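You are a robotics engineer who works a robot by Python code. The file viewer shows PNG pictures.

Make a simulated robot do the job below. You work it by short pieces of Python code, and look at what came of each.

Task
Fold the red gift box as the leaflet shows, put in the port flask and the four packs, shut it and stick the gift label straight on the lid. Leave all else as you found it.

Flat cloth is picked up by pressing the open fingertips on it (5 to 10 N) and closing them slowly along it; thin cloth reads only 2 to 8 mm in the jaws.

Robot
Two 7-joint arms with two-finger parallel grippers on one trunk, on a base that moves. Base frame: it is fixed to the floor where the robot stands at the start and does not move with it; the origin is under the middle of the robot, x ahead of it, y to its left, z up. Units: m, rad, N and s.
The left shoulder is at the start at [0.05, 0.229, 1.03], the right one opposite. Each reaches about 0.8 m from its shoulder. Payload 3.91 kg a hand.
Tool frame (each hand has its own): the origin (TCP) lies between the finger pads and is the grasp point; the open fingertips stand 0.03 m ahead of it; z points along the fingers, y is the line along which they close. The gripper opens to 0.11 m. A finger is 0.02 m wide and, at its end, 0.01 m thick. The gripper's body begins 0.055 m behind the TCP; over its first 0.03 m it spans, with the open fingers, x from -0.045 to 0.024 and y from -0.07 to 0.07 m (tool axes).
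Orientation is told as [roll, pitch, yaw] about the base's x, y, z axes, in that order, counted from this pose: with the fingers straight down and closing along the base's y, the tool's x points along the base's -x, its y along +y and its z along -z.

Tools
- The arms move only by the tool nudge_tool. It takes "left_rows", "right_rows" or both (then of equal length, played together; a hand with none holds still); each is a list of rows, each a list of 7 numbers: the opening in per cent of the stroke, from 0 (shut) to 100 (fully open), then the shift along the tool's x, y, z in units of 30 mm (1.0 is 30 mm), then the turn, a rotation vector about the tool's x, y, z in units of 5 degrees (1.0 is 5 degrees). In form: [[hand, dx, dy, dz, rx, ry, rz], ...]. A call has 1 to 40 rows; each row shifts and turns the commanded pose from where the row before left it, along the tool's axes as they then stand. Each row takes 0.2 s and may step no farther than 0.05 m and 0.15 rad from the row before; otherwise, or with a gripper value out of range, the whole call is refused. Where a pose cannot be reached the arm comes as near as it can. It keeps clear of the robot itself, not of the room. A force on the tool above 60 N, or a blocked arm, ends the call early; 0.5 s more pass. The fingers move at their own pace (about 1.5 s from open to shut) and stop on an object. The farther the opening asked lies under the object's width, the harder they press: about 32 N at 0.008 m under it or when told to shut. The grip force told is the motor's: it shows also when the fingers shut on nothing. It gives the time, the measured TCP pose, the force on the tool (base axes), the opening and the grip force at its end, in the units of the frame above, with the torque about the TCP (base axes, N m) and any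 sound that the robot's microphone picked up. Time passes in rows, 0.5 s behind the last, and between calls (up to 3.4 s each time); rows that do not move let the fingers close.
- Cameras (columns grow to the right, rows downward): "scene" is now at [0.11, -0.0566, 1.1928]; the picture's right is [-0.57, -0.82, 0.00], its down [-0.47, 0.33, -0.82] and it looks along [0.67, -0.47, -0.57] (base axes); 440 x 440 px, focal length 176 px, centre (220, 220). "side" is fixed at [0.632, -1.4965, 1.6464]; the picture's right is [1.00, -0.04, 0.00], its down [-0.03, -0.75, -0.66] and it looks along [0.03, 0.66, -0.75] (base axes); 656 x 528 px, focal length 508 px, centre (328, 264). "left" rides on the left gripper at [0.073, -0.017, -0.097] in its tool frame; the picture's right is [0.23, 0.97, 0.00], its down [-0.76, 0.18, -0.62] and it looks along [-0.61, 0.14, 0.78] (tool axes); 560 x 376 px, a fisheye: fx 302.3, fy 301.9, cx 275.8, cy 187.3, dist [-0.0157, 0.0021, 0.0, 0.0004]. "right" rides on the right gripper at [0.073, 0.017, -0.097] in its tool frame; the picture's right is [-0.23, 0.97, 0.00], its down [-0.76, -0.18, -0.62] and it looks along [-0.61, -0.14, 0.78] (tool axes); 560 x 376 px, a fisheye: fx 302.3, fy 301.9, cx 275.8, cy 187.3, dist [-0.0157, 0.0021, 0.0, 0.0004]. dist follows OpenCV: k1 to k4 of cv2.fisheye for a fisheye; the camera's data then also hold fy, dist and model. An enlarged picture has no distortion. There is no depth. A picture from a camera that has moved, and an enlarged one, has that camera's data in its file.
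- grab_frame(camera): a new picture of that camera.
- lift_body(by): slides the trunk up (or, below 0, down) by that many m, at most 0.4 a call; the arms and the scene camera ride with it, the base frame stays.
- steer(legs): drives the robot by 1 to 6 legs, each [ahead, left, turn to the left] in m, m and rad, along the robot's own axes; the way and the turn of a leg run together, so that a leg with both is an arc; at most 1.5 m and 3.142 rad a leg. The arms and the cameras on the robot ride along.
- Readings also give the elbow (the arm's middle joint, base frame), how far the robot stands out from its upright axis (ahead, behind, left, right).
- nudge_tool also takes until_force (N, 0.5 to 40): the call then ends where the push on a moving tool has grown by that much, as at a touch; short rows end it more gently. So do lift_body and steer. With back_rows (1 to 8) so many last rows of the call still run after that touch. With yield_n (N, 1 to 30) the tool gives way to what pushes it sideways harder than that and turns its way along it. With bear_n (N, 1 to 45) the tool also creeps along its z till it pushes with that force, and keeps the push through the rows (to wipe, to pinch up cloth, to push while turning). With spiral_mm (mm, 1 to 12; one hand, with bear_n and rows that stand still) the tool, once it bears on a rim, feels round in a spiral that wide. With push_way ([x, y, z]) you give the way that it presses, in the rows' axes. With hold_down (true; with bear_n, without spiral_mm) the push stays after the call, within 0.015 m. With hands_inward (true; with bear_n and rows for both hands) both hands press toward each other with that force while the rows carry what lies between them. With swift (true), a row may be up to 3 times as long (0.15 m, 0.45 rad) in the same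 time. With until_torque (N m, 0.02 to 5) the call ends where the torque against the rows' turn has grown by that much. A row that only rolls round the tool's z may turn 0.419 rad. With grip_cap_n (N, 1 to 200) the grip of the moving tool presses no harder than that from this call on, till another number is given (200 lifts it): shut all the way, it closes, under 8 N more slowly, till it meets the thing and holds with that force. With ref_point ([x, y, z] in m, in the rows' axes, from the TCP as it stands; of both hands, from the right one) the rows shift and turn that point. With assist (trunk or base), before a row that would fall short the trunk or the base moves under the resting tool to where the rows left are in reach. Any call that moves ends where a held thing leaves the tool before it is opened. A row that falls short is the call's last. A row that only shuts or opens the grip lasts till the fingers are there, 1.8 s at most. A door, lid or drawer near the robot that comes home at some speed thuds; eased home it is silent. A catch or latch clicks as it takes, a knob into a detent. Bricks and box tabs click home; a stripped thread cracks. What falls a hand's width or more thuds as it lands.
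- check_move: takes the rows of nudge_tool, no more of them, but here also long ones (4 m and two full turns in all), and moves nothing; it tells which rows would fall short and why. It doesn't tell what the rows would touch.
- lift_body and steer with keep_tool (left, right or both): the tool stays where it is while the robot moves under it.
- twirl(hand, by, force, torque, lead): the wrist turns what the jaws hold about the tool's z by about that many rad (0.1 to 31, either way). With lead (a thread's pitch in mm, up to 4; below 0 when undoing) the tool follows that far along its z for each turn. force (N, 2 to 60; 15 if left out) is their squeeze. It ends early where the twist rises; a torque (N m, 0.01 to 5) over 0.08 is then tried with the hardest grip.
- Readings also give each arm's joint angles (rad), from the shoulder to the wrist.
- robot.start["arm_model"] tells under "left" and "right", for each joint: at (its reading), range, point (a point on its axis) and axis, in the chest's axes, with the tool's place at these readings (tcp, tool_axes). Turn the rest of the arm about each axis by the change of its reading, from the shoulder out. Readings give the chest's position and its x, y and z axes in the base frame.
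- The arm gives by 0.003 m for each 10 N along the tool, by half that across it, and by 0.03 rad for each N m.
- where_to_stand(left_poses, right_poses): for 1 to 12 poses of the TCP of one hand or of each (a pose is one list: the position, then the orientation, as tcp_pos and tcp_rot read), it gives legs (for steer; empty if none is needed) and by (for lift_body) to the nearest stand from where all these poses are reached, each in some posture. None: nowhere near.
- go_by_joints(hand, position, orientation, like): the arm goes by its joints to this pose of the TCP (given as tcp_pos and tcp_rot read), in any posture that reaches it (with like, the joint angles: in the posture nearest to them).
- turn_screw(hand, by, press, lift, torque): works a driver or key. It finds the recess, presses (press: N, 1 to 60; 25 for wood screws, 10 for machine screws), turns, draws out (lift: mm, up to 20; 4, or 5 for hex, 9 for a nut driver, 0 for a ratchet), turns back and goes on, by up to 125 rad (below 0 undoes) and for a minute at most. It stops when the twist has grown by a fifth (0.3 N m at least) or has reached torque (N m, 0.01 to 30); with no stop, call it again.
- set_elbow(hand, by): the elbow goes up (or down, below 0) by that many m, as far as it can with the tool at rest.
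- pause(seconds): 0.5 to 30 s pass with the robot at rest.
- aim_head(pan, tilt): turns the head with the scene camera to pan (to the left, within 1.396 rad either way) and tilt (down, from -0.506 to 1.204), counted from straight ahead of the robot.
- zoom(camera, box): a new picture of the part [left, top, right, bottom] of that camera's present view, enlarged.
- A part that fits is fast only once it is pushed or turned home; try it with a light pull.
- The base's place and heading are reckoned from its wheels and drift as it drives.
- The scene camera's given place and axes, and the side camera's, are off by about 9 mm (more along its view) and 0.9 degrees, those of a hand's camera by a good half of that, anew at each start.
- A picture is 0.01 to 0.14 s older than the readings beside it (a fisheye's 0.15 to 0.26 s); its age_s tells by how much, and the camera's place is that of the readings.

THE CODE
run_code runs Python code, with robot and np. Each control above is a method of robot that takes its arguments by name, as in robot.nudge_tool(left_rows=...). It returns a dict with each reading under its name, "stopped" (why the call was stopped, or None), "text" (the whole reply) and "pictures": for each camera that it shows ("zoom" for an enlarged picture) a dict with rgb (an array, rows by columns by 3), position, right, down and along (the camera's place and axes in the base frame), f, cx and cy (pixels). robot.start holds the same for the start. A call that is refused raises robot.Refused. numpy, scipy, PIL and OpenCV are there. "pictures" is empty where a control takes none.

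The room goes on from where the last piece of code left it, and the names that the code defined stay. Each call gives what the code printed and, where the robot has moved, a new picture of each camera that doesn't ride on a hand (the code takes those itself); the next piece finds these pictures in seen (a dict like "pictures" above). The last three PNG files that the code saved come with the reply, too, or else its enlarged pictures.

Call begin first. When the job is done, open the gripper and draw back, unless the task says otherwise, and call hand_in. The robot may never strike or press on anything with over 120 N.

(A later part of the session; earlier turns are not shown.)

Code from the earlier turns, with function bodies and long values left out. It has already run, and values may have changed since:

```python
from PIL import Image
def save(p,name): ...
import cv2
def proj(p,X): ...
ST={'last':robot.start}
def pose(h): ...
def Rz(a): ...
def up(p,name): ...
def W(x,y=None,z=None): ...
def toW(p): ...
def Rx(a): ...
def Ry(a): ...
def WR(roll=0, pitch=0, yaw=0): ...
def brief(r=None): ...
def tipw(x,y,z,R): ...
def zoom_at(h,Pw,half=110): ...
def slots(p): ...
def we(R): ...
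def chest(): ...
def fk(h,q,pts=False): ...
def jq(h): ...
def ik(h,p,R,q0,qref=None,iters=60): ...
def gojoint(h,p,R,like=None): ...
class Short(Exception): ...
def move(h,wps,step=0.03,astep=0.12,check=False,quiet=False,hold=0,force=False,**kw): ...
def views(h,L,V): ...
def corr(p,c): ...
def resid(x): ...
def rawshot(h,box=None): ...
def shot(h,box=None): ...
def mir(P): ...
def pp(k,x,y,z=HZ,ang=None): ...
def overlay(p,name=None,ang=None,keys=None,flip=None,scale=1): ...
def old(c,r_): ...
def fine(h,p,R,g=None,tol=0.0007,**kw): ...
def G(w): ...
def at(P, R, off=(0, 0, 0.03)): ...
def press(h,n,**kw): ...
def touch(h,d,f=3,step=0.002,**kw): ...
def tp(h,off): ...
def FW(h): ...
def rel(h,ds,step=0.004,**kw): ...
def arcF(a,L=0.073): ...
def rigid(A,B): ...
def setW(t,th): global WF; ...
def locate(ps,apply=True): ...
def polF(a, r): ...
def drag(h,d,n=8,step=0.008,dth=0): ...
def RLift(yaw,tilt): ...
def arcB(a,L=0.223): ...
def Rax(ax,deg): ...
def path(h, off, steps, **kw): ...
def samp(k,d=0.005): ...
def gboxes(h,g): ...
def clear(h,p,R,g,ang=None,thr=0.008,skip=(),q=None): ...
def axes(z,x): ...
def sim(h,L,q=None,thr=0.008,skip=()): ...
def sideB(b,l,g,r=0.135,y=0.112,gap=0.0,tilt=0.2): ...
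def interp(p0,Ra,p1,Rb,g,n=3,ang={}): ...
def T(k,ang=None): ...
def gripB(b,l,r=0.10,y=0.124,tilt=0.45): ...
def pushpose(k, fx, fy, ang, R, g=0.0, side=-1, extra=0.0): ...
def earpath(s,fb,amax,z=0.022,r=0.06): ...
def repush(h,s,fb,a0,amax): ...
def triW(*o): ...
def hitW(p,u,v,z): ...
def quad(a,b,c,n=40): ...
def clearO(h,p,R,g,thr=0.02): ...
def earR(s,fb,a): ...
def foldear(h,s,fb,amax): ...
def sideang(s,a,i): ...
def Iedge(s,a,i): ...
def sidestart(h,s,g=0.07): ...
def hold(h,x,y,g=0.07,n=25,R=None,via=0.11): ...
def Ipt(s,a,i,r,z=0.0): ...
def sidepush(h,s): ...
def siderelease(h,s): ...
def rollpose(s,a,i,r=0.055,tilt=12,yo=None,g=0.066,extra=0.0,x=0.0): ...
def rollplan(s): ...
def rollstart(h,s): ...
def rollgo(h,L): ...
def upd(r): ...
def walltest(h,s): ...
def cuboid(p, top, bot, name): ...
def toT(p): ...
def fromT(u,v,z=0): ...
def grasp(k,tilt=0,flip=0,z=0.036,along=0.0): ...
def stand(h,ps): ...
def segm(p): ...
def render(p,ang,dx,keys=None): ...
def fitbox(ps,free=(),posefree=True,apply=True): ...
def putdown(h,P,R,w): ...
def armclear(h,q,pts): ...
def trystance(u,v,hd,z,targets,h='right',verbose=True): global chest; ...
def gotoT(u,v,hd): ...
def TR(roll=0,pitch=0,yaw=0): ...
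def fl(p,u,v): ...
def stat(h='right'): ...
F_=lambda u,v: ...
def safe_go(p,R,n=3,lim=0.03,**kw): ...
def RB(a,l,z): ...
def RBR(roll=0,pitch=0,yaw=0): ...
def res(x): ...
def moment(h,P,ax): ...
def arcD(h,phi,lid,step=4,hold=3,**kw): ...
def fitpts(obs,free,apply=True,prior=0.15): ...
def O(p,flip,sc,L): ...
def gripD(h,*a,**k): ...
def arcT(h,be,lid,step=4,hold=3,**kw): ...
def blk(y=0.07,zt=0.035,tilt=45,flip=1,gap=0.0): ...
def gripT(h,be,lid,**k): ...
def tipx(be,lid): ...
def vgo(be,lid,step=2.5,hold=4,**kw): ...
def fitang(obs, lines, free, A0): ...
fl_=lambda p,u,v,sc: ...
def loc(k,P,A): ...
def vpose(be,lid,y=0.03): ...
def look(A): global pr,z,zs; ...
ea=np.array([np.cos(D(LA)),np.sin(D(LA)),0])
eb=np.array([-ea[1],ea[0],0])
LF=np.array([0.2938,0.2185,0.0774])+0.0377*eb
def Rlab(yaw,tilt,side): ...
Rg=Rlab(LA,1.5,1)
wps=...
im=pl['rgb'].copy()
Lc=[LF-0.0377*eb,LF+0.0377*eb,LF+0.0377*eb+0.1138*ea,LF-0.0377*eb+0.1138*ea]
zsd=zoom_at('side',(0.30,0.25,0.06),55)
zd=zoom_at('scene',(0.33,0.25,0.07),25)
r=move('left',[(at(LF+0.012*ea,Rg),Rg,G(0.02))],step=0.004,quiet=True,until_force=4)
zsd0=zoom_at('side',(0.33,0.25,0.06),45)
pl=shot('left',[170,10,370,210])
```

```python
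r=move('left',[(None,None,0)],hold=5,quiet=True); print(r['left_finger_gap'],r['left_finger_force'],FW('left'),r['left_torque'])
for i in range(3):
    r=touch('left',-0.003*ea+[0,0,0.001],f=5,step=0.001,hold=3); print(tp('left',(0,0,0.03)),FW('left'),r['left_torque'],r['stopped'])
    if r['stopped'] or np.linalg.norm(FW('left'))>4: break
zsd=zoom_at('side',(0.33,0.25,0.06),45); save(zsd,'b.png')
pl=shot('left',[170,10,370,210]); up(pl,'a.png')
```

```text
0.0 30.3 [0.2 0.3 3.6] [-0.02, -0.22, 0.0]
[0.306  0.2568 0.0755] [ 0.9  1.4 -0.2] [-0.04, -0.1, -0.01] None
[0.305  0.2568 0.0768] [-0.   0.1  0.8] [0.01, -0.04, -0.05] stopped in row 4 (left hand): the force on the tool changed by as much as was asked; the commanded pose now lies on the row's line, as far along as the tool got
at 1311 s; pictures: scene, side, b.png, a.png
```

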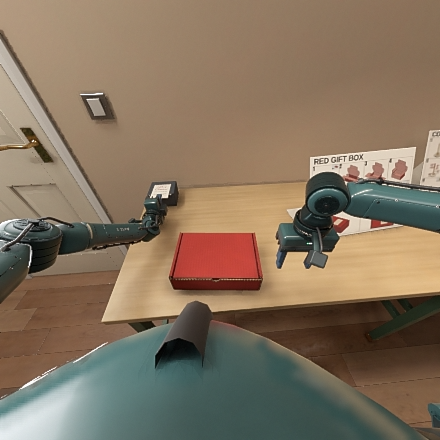

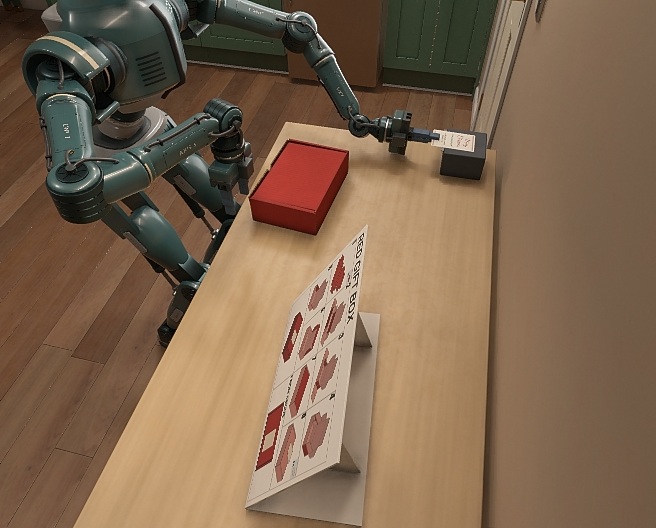

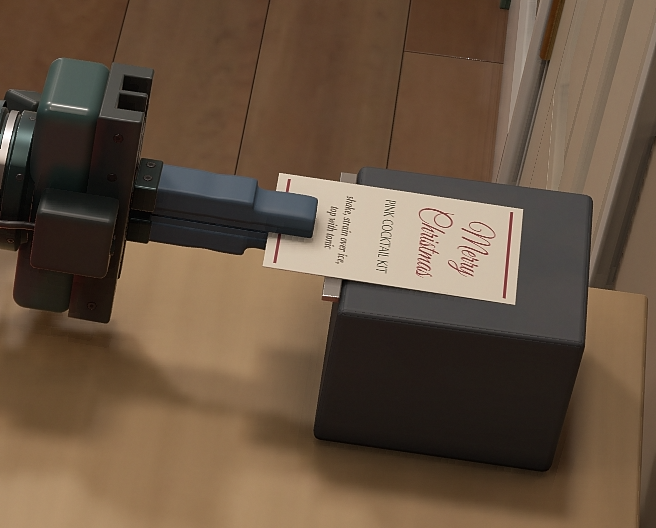

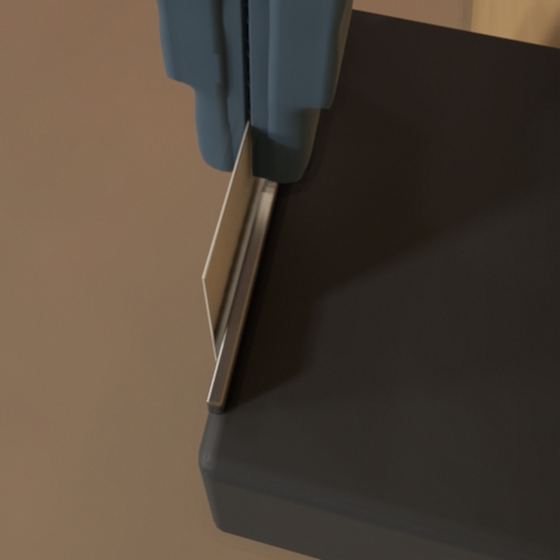

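```python
r=touch('left',-0.004*ea+[0,0,0.008],f=6,step=0.002,hold=2); print(tp('left',(0,0,0.03)),FW('left'),r['stopped'])
if not r['stopped']:
    r=rel('left',[-0.02*ea+[0,0,0.03],-0.10*ea+[0,0,0.06]],step=0.008,hold=3); print(tp('left',(0,0,0.03)),FW('left'),r['stopped'])
zsd=zoom_at('side',(0.30,0.25,0.1),60); save(zsd,'b.png')
pl=shot('left'); up(pl,'a.png')
zd=zoom_at('scene',(0.28,0.25,0.11),30); save(zd,'c.png')
```

```text
[0.3033 0.2564 0.0849] [ 0.2  0.5 -0.5] None
[0.2014 0.2466 0.1454] [-1.  -0.5 -0.2] None
at 1316 s; pictures: scene, side, b.png, a.png, c.png
```

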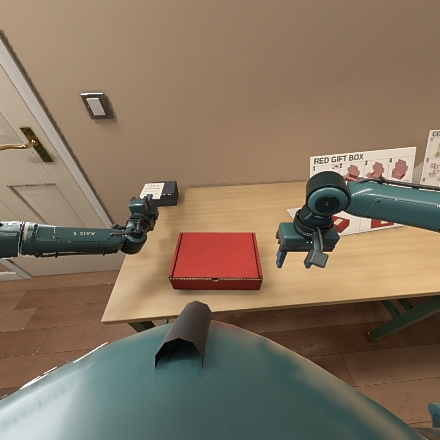

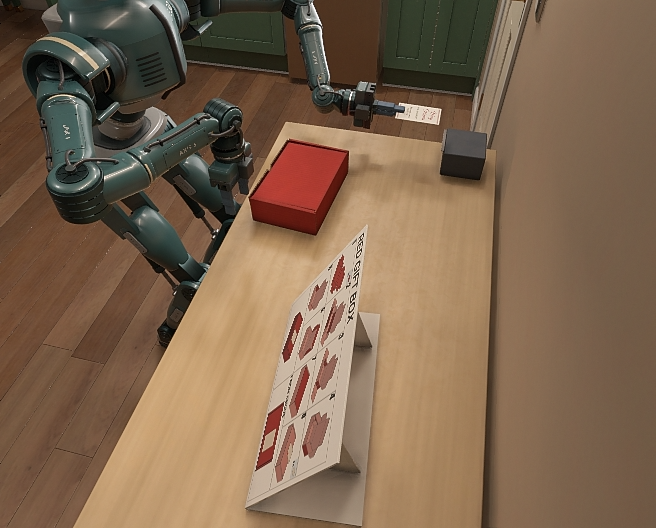

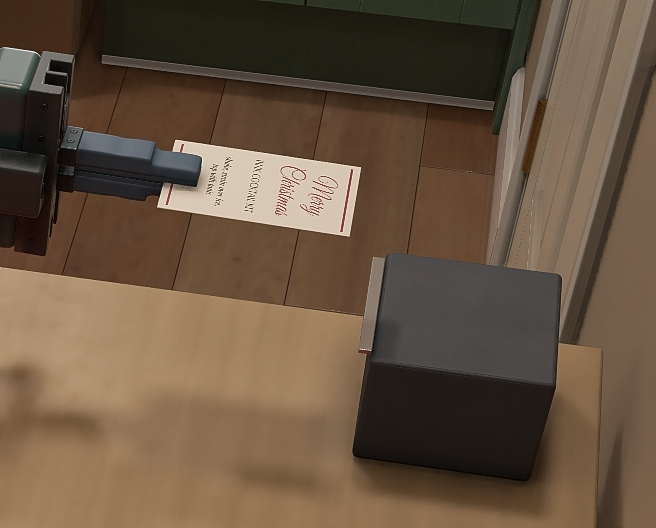

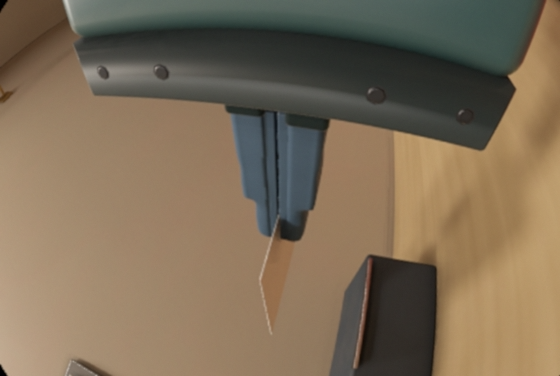

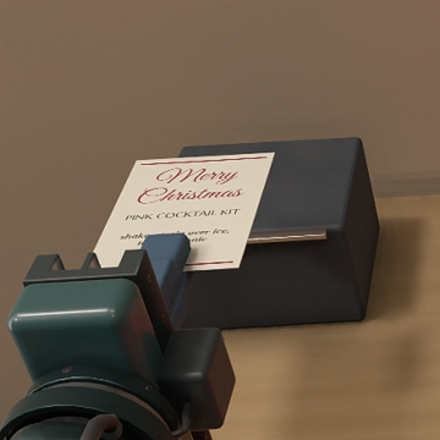

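```python
move('right',[(W(-0.03,-0.33,0.17),WR(0,-50,-35))],check=True)
p=shot('side',[245,400,315,500]); save(p,'b.png')
z=shot('scene',[345,195,425,245]); save(z,'c.png')
```

```text
every row is in reach
at 1316 s; pictures: scene, side, b.png, c.png
```

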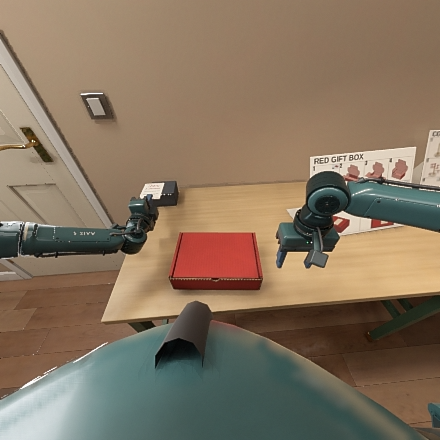

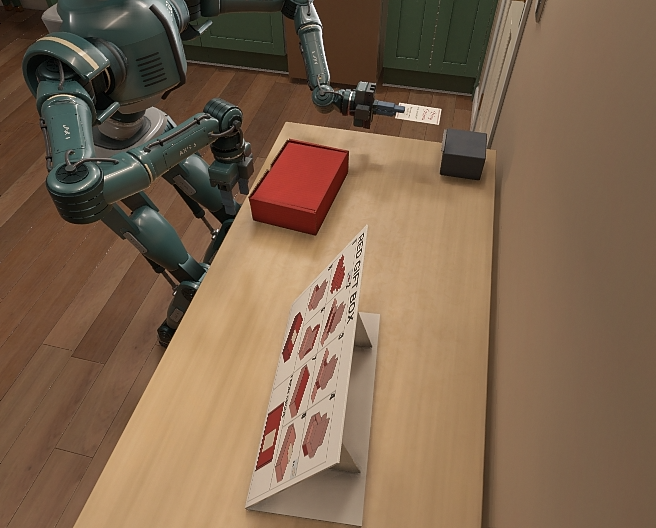

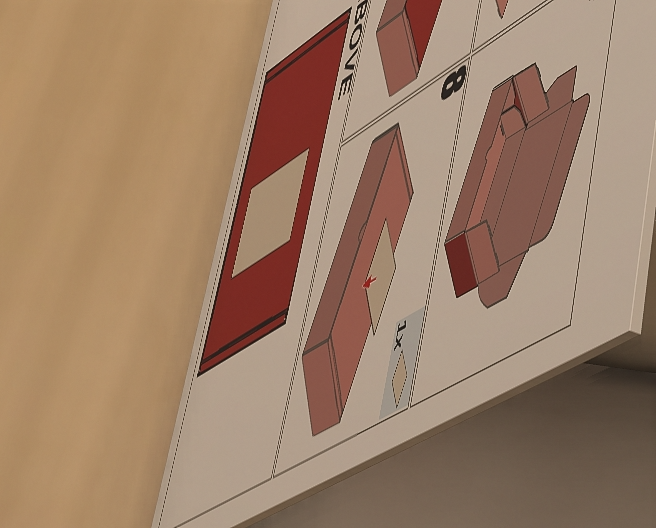

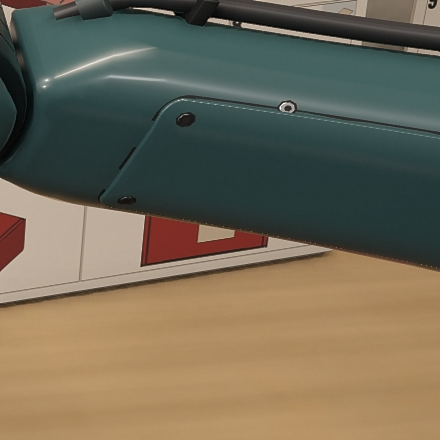

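```python
Rl=WR(0,-75,-45)
move('right',[(W(-0.02,-0.40,0.24),Rl)],quiet=True,hold=3); stat()
pL=zoom_at('right',(0.205,-0.67,0.09),75); up(pL,'a.png')
p=shot('right'); up(p,'b.png')
```

```text
T [ 0.0829 -0.7146  0.2403] q [ 1.36  1.3  -1.69  2.4   0.06 -1.85  1.84] elbow [-0.198 -0.822  0.347] arm clear 0.334 [] F [ 1.  -0.5 -0.5]
at 1319 s; pictures: scene, side, a.png, b.png
```

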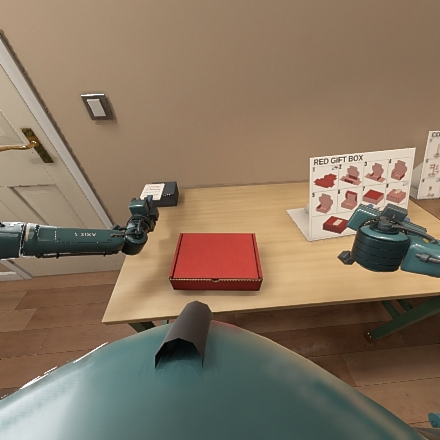

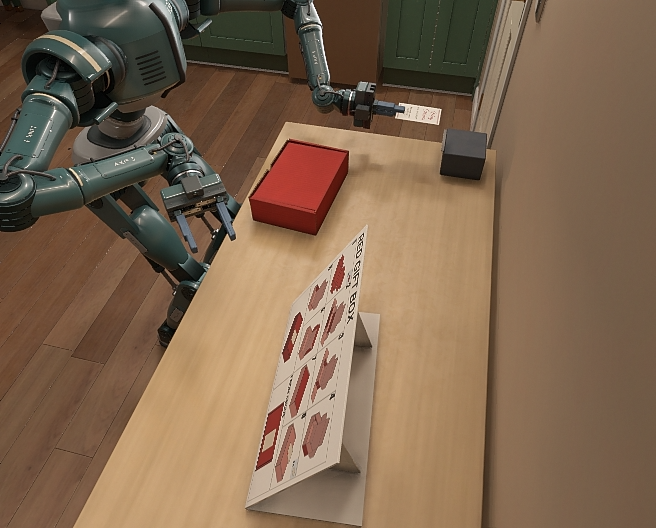

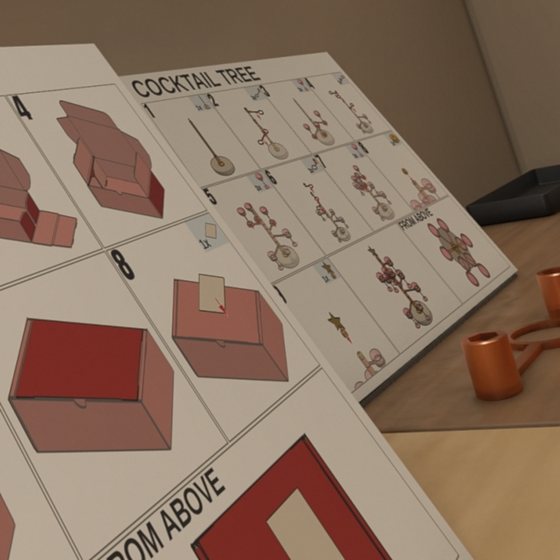

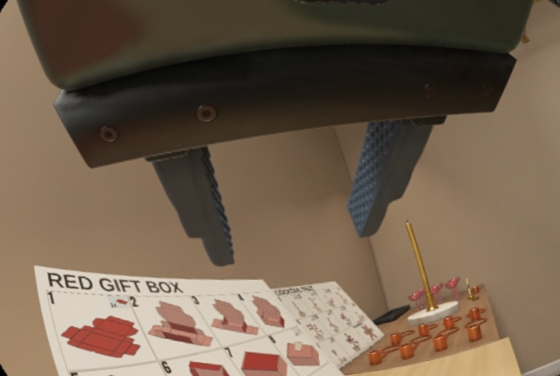

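```python
Rl=WR(0,-25,-20)
move('right',[(W(0.06,-0.52,0.24),Rl)],quiet=True,hold=3); stat()
pL=zoom_at('right',(0.20,-0.62,0.08),95); up(pL,'a.png')
```

```text
T [ 0.1517 -0.8418  0.2409] q [ 1.56  1.38 -1.44  1.59  1.33 -1.33  0.58] elbow [-0.222 -0.828  0.373] arm clear 0.294 [] F [-0.2 -0.9  0. ]
at 1322 s; pictures: scene, side, a.png
```

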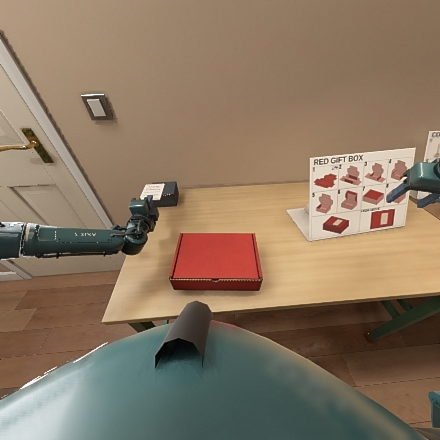

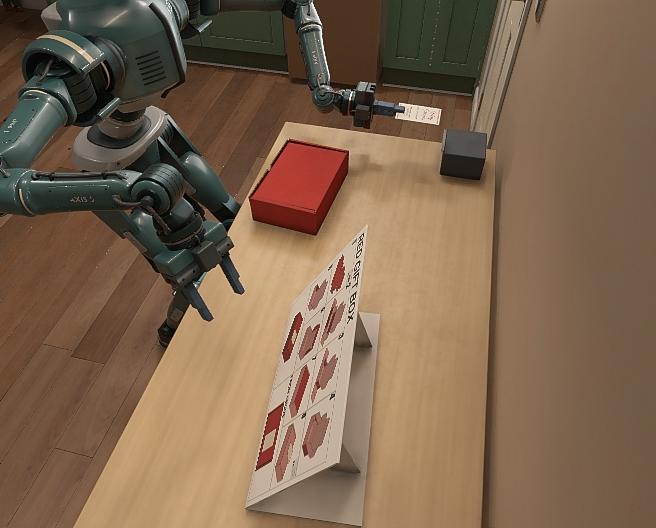

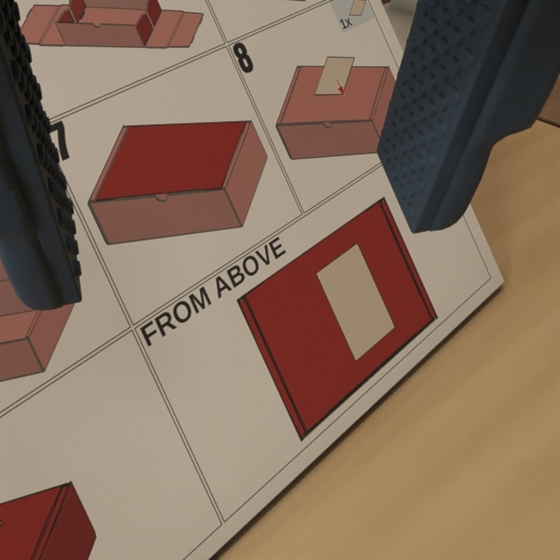

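```python
H_=cv2.getPerspectiveTransform(np.float32([(237,300),(385,198),(437,318),(302,440)]),np.float32([(0.0855,0.1285),(0.0855,-0.1285),(-0.0855,-0.1285),(-0.0855,0.1285)]))
Lq=cv2.perspectiveTransform(np.float32([[(317,273),(358,244),(395,328),(356,360)]]),H_)[0]; print(Lq,Lq.mean(0))
move('right',[(W(0.0,-0.30,0.24),WR(0,-10,20))],quiet=True)
r=upd(robot.steer(legs=[[-0.05,0,0]]))
move('right',[(W(0.0,-0.16,0.22),WR(0,-10,60))],quiet=True,hold=3); print(jq('right'))
pb=zoom_at('right',(0,0,0.075),140); up(pb,'a.png')
z=zoom_at('scene',(0.0,0,0.07),50); overlay(z,'c.png',scale=2,keys=['lid','F','base','PL','PR'])
```

```text
[[ 0.0579  0.0174]
 [ 0.0572 -0.0569]
 [-0.0577 -0.0569]
 [-0.0559  0.0176]] [ 0.0004 -0.0197]
[ 1.623  0.731 -1.524  1.714  1.63  -1.475 -0.058]
at 1327 s; pictures: scene, side, a.png, c.png
```

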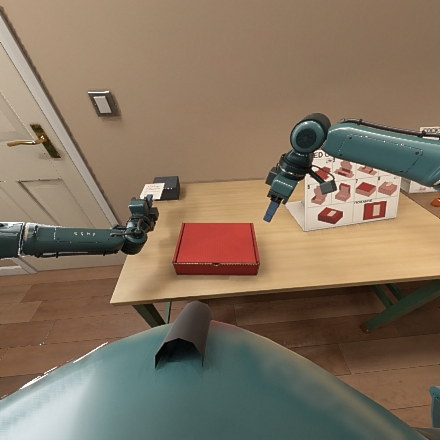

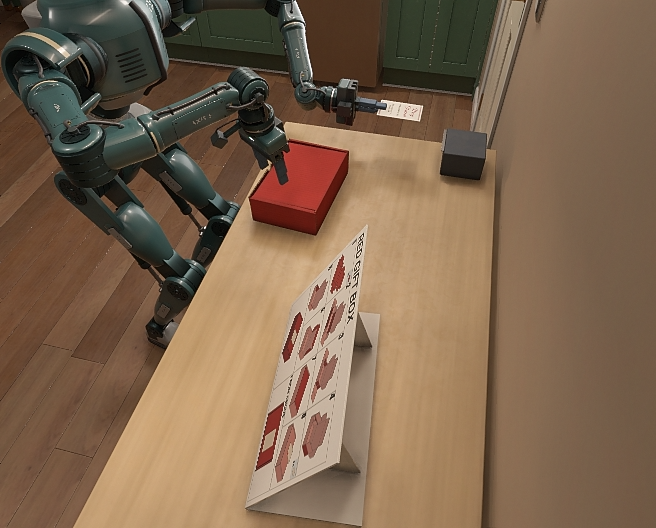

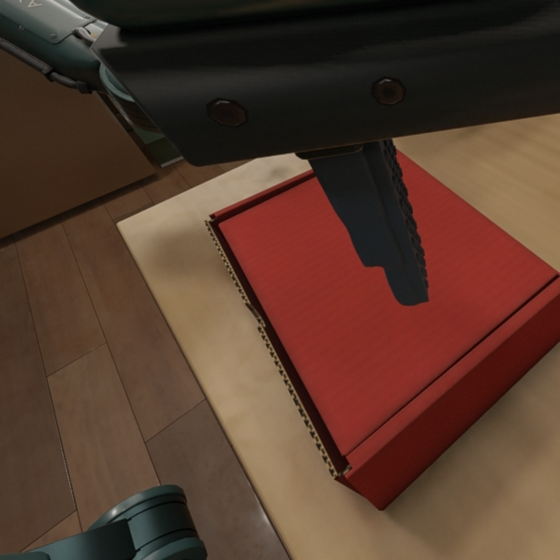

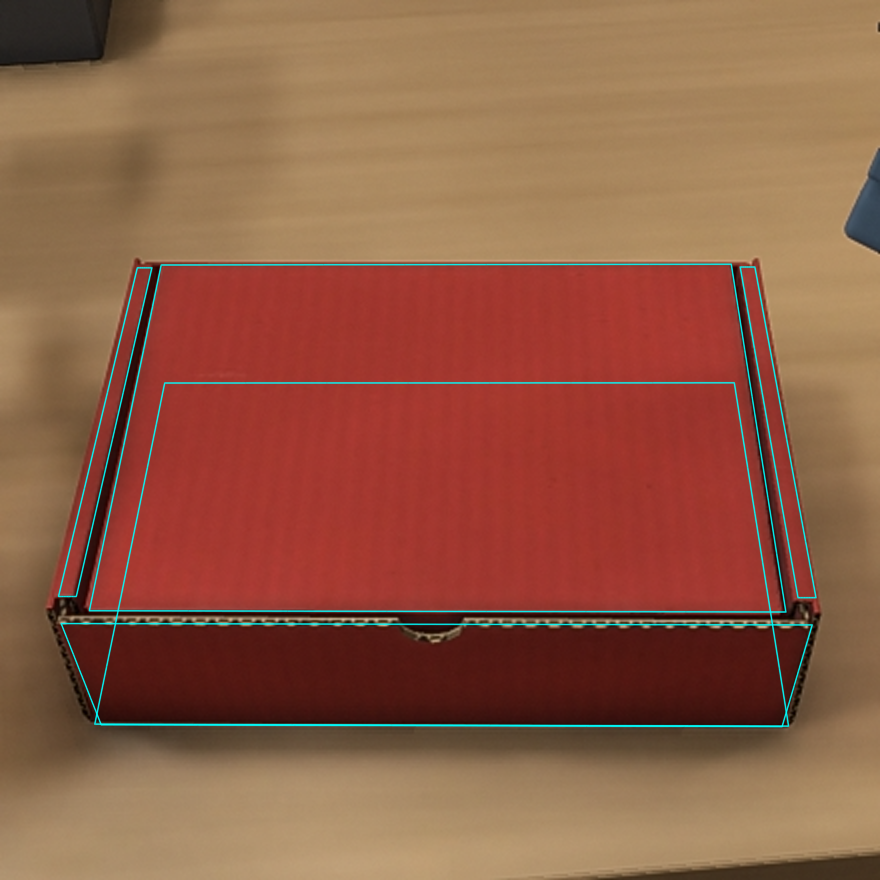

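```python
Rp=Rlab(0,8,1); Pp=np.array([-0.0365,-0.0197,0.0887])
print(clear('left',at(Pp,Rp),Rp,0.004,thr=0.02))
move('right',[(W(0.03,-0.22,0.22),WR(0,0,0))],quiet=True)
wps=[(at((0.05,0.22,0.17),Rp),Rp),(at((-0.03,0.08,0.17),Rp),Rp),(at(Pp+[0,0,0.07],Rp),Rp),(at(Pp+[0,0,0.025],Rp),Rp)]
move('left',wps,check=True)
move('left',wps,step=0.02,quiet=True,hold=2); print(jq('left')); brief()
z=zoom_at('scene',(0.0,0,0.07),50); save(z,'c.png')
zs=zoom_at('side',(-0.04,-0.02,0.08),65); save(zs,'b.png')
```

```text
[('fin-', 'F', 3), ('tip+', 'lid', 19), ('tip-', 'lid', 6), ('fin-', 'lid', 6), ('tip-', 'tuck', 19), ('fin-', 'tuck', 9)]
every row is in reach
[ 1.122  0.159 -1.991  1.915 -0.361 -1.878  0.326]
t 1334.7 stop: None chest [0.1338, -0.2994, 1.1371] 
  l tcp [-0.0665 -0.0204  0.1192] tip [-0.0369 -0.0203  0.1149] rpy [ 81.8   0.2 -90. ] F [ 0.3 -0.7  0.7] gap 0.0 30.6
  r tcp [ 0.029  -0.2191  0.2185] tip [ 0.0291 -0.2191  0.1885] rpy [ 0.1 -0.1  0.3] F [-0.7 -0.3 -1.1] gap 0.0601 0.1
  >> stops so far: 1
at 1335 s; pictures: scene, side, c.png, b.png
```

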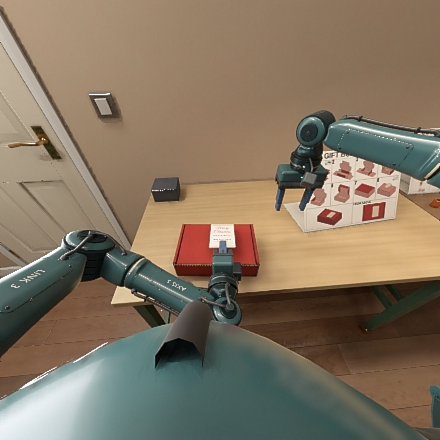

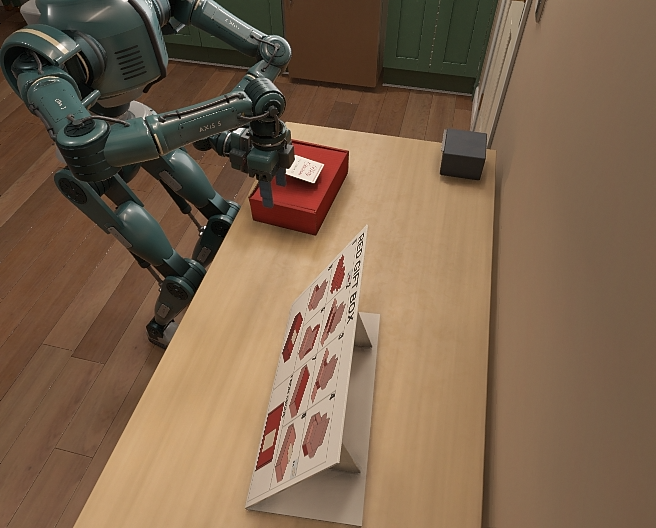

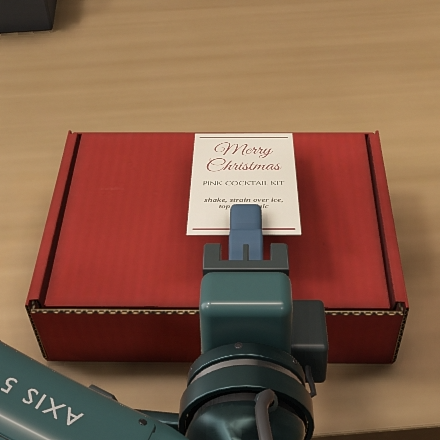

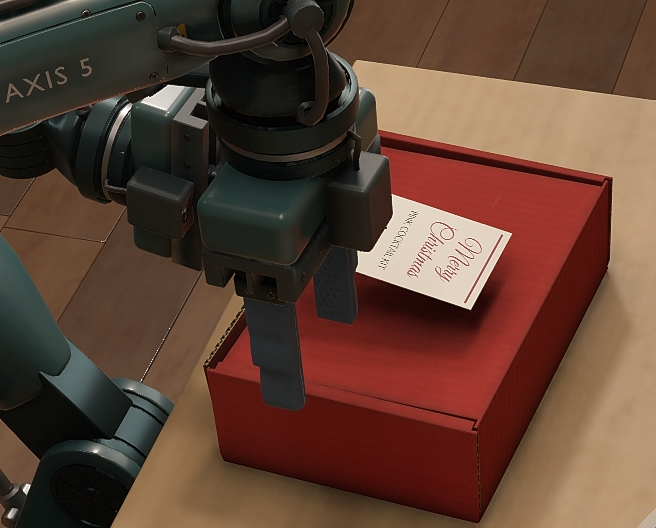

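```python
fine('left',at(Pp+[0,0,0.007],Rp),Rp,step=0.005)
z=zoom_at('scene',(0.0,0,0.07),42); Image.fromarray(cv2.resize(z['rgb'],None,fx=2,fy=2,interpolation=cv2.INTER_CUBIC)).save('c.png')
Rr=WR(0,0,0)
move('right',[(at((0.065,-0.1,0.17),Rr),Rr,G(0.11)),(at((0.065,-0.02,0.15),Rr),Rr)],step=0.02,quiet=True,hold=4); print(jq('right'),tp('left',(0,0,0.03)))
pb=zoom_at('right',(0.005,-0.02,0.08),110); Image.fromarray(cv2.resize(pb['rgb'][::-1,::-1].copy(),None,fx=1.5,fy=1.5,interpolation=cv2.INTER_CUBIC)).save('a.png')
pl=shot('left'); up(pl,'b.png')
```

```text
[ 1.545  0.099 -1.536  1.019  1.531 -1.581  0.925] [-0.0342 -0.0218  0.0919]
at 1340 s; pictures: scene, side, c.png, a.png, b.png
```

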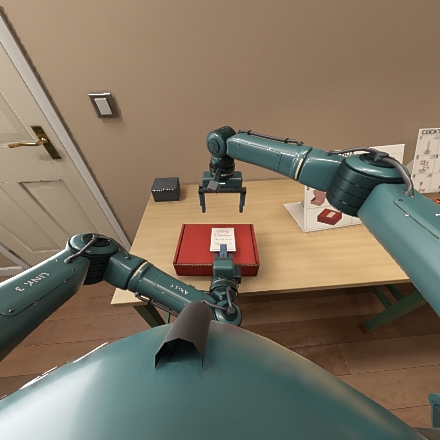

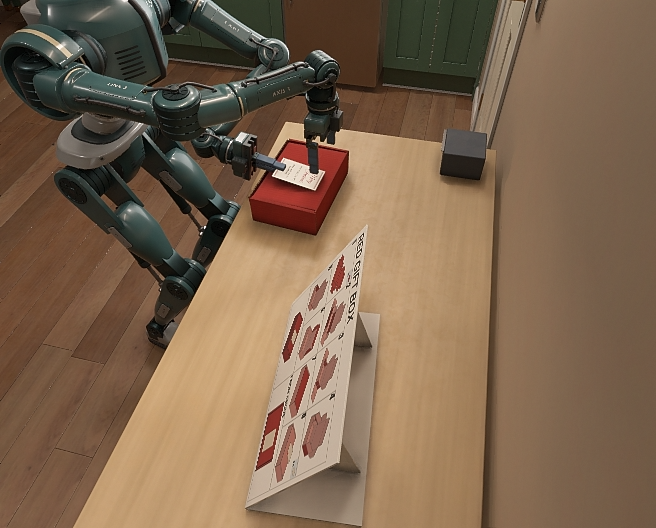

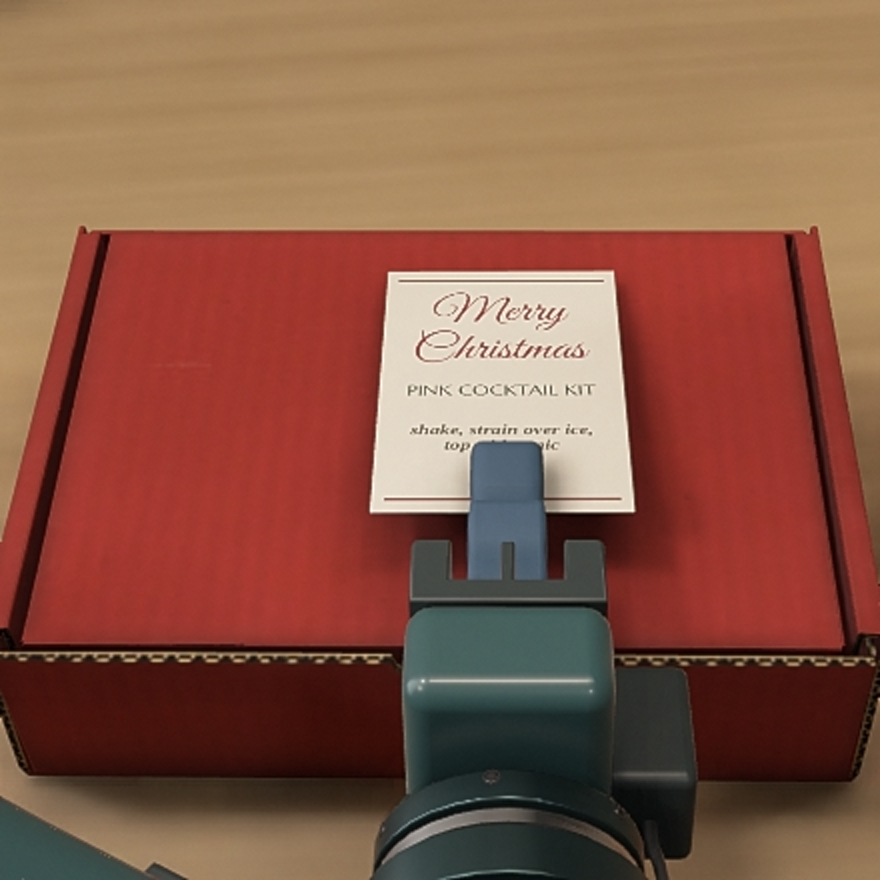

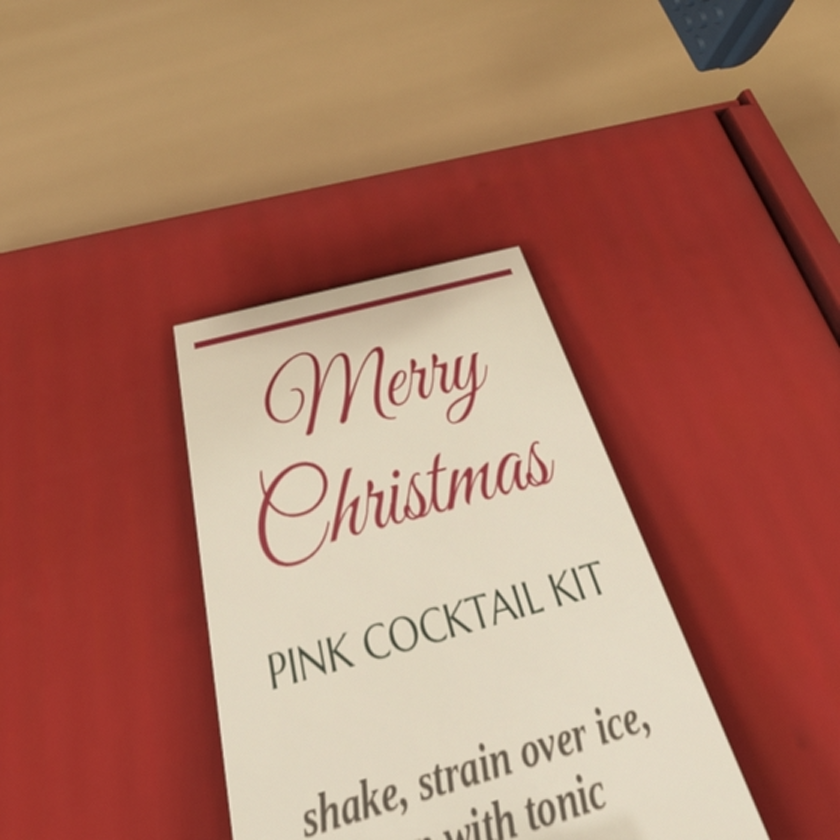

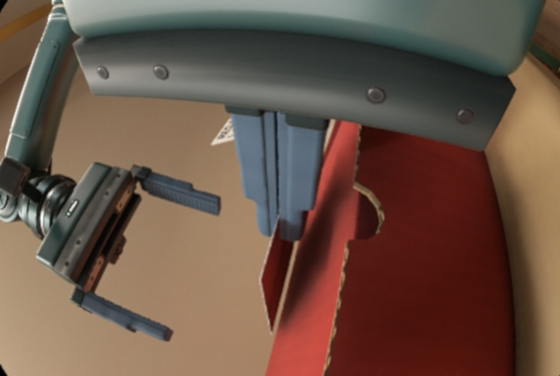

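```python
hp=lambda u,v,zz:hitW(pb,*fl_(pb,u,v,1.5),zz)
zl=tp('left',(0,0,0.03+0.094))[2]; print('far edge z',zl)
a,b=hp(173,325,zl),hp(520,246,zl); c,d=hp(0,254,0.0765),hp(735,101,0.0765)
e1,e2=hp(717,112,0.0765),hp(840,345,0.0745)
l2=hp(232,840,zl+0.0095); r2=hp(767,840,zl+0.011)
ang=lambda p,q:np.degrees(np.arctan2((p-q)[0],-(p-q)[1]))
print(a,b,'label edge',ang(b,a),'lid back',c,d,ang(d,c)); print('lid right',e1,e2,np.degrees(np.arctan2((e1-e2)[1],(e1-e2)[0])))
print('label sides',l2,r2,np.degrees(np.arctan2((a-l2)[1],(a-l2)[0])),np.degrees(np.arctan2((b-r2)[1],(b-r2)[0])))
hz=lambda u,v,zz:hitW(z,u/2,v/2,zz)
S=[hz(388,271,0.0826),hz(614,270,0.0826),hz(636,513,0.0984),hz(370,513,0.0984)]; print(np.array(S),ang(S[1],S[0]),ang(S[2],S[3]))
B=[hz(110,232,0.0765),hz(786,232,0.0765),hz(843,648,0.0705),hz(22,643,0.0705)]; print(np.array(B),ang(B[1],B[0]),ang(B[2],B[3]))
brief()
```

```text
far edge z 0.07857625682142377
[0.0601 0.0179 0.0786] [ 0.0598 -0.0589  0.0786] label edge -0.2074823166218827 lid back [0.0845 0.0536 0.0765] [ 0.0831 -0.1242  0.0765] -0.4590133304995651
lid right [ 0.0813 -0.1184  0.0765] [ 0.0261 -0.1181  0.0745] -0.3396665358803365
label sides [-0.019   0.018   0.0881] [-0.0363 -0.0594  0.0896] -0.0691384579075726 0.27032848570553236
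[[ 0.0572  0.0192  0.0826]
 [ 0.0575 -0.0568  0.0826]
 [-0.0559 -0.0571  0.0984]
 [-0.056   0.0188  0.0984]] 0.27572455569890525 0.06148437107774414
[[ 0.0826  0.1178  0.0765]
 [ 0.0822 -0.118   0.0765]
 [-0.0821 -0.1157  0.0705]
 [-0.0809  0.1187  0.0705]] -0.10829588708890127 -0.27997936203187596
t 1340.4 stop: None chest [0.1338, -0.2994, 1.1368] 
  l tcp [-0.0639 -0.0219  0.0961] tip [-0.0342 -0.0218  0.0919] rpy [ 81.9   0.2 -89.8] F [-0.5 -1.   0.3] gap 0.0 30.2
  r tcp [ 0.0644 -0.0184  0.1824] tip [ 0.0645 -0.0183  0.1524] rpy [ 0.1 -0.2 -0.2] F [-0.6  0.3  0.1] gap 0.1097 0.1
  >> stops so far: 1
at 1340 s; pictures: none, as the robot has not moved
```

```python
Rp=Rlab(-0.3,8,1); Pp=np.array([-0.0365,-0.020,0.0887])
move('right',[(at((0.066,-0.02,0.115),Rr),Rr,G(0.036))],step=0.01,quiet=True,hold=3)
for dz in(0.004,0.0015,0.0):
    fine('left',at(Pp+[0,0,dz],Rp),Rp,step=0.002,hold=2)
    r=upd(robot.pause(seconds=0.6)); print(dz,tp('left',(0,0,0.03)),FW('left'),r['left_torque'])
pl=shot('left',[220,20,340,140]); up(pl,'b.png')
pb=zoom_at('right',(0.03,-0.02,0.08),110); up(pb,'a.png')
zs=zoom_at('side',(0.0,-0.02,0.08),40); save(zs,'c.png')
```

```text
0.004 [-0.0368 -0.0193  0.092 ] [-0.9  0.6  0.4] [-0.02, 0.0, -0.02]
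0.0015 [-0.0385 -0.0208  0.0902] [-0.   0.9  0. ] [-0.02, -0.01, 0.02]
0.0 [-0.0375 -0.0206  0.0888] [ 0.6 -0.7  0.5] [-0.02, -0.04, 0.04]
at 1350 s; pictures: scene, side, b.png, a.png, c.png
```

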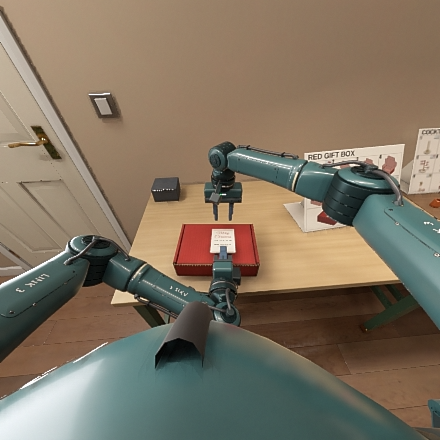

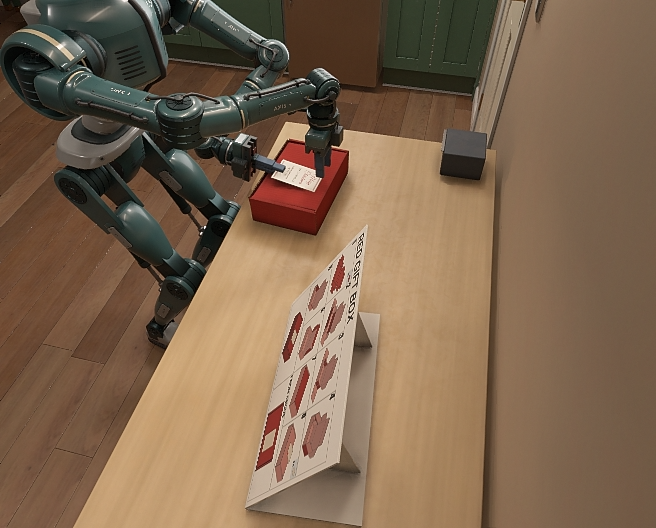

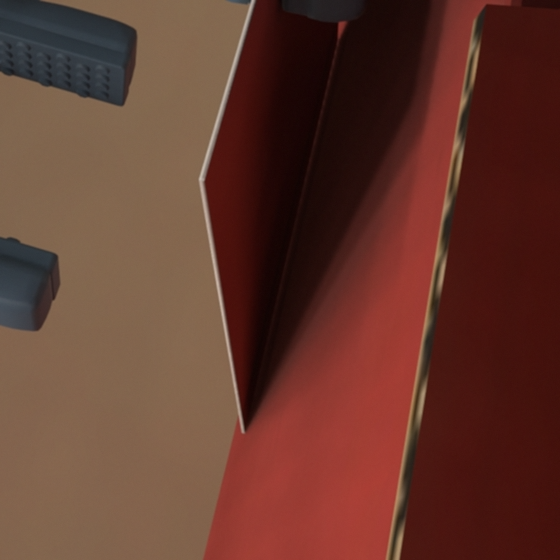

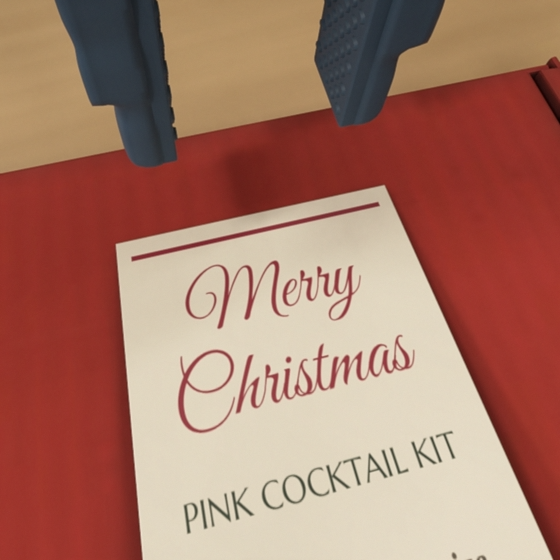

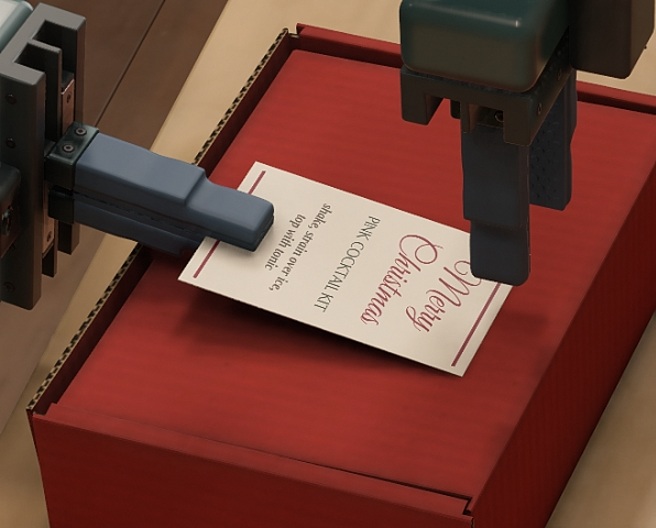

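```python
a,b=hitW(pb,*fl_(pb,116,243,1),0.076),hitW(pb,*fl_(pb,384,185,1),0.076); print(a,b,ang(b,a))
fe=(a+b)/2; Pr=np.array([fe[0]+0.001,fe[1],0.083])
fine('right',at(Pr,Rr),Rr,step=0.005); print(tp('right',(0,0,0.03)),tp('left',(0,0,0.03)))
r=touch('right',(0,0,-0.009),f=2.5,step=0.001); print(r['stopped'] is not None,tp('right',(0,0,0.03)),FW('right'))
r=press('right',3); print(tp('right',(0,0,0.03)),FW('right'),FW('left'),r['left_torque'],tp('left',(0,0,0.03)))
pb=zoom_at('right',(0.03,-0.02,0.08),110); up(pb,'a.png')
zs=zoom_at('side',(0.0,-0.02,0.08),40); save(zs,'c.png')
pl=shot('left',[220,20,340,140]); up(pl,'b.png')
```

```text
[0.058  0.0181 0.076 ] [ 0.0571 -0.0572  0.076 ] -0.60959419347163
[ 0.0569 -0.0196  0.0824] [-0.0375 -0.0206  0.0888]
True [ 0.058  -0.0176  0.0766] [-0.4  0.3  2.1]
[ 0.058  -0.0176  0.0764] [ 0.1 -0.2  3.5] [ 0.1 -0.5 -0.8] [0.07, 0.02, -0.03] [-0.0375 -0.0206  0.0888]
at 1355 s; pictures: scene, side, a.png, c.png, b.png
```

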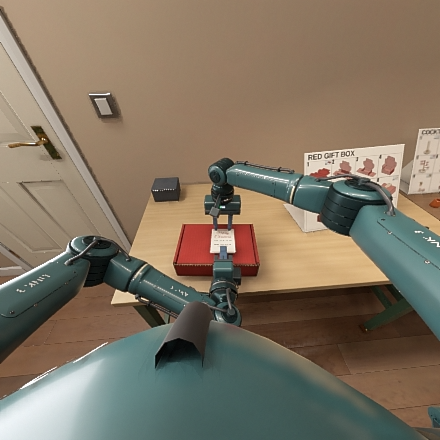

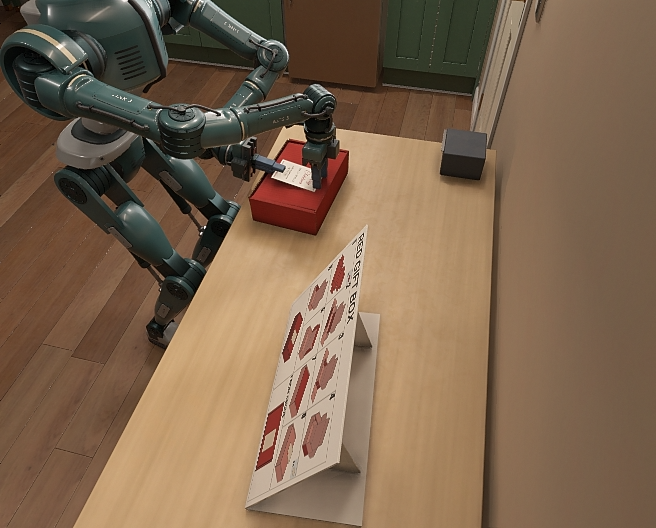

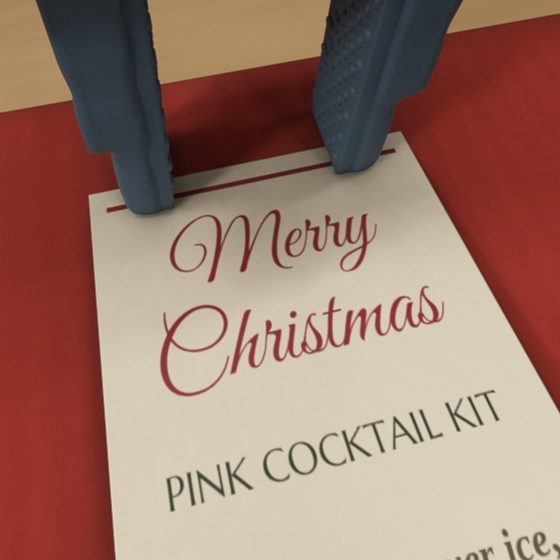

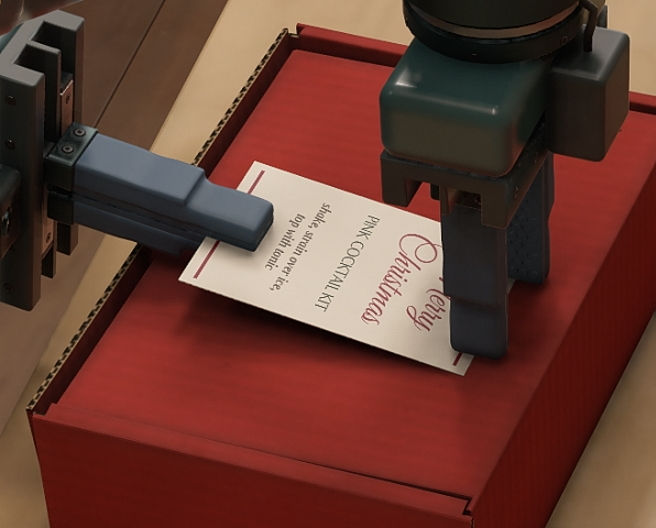

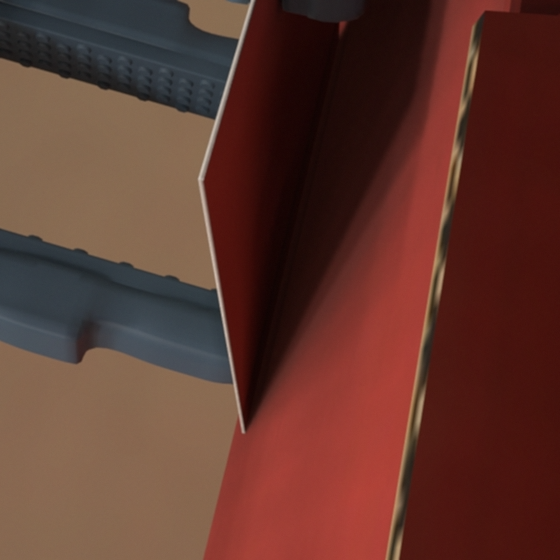

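```python
p_,R_=pose('left')
r=move('left',[(p_+[0,0,0.0008],R_,G(0.005))],hold=5,quiet=True); print(r['left_finger_gap'],FW('left'),FW('right'))
r=move('left',[(p_+[0,0,0.001]-R_[:,2]*0.012,R_)],step=0.002,quiet=True,hold=2,until_force=4); print(r['stopped'],FW('left'),FW('right'))
zs=zoom_at('side',(0.0,-0.02,0.08),40); save(zs,'c.png')
pb=zoom_at('right',(0.03,-0.02,0.08),110); up(pb,'a.png')
```

```text
0.0041 [-0.1 -0.4  0.5] [0.2 0.2 2.9]
None [-0.5  0.1 -0.7] [-0.2  0.   2.6]
at 1359 s; pictures: scene, side, c.png, a.png
```

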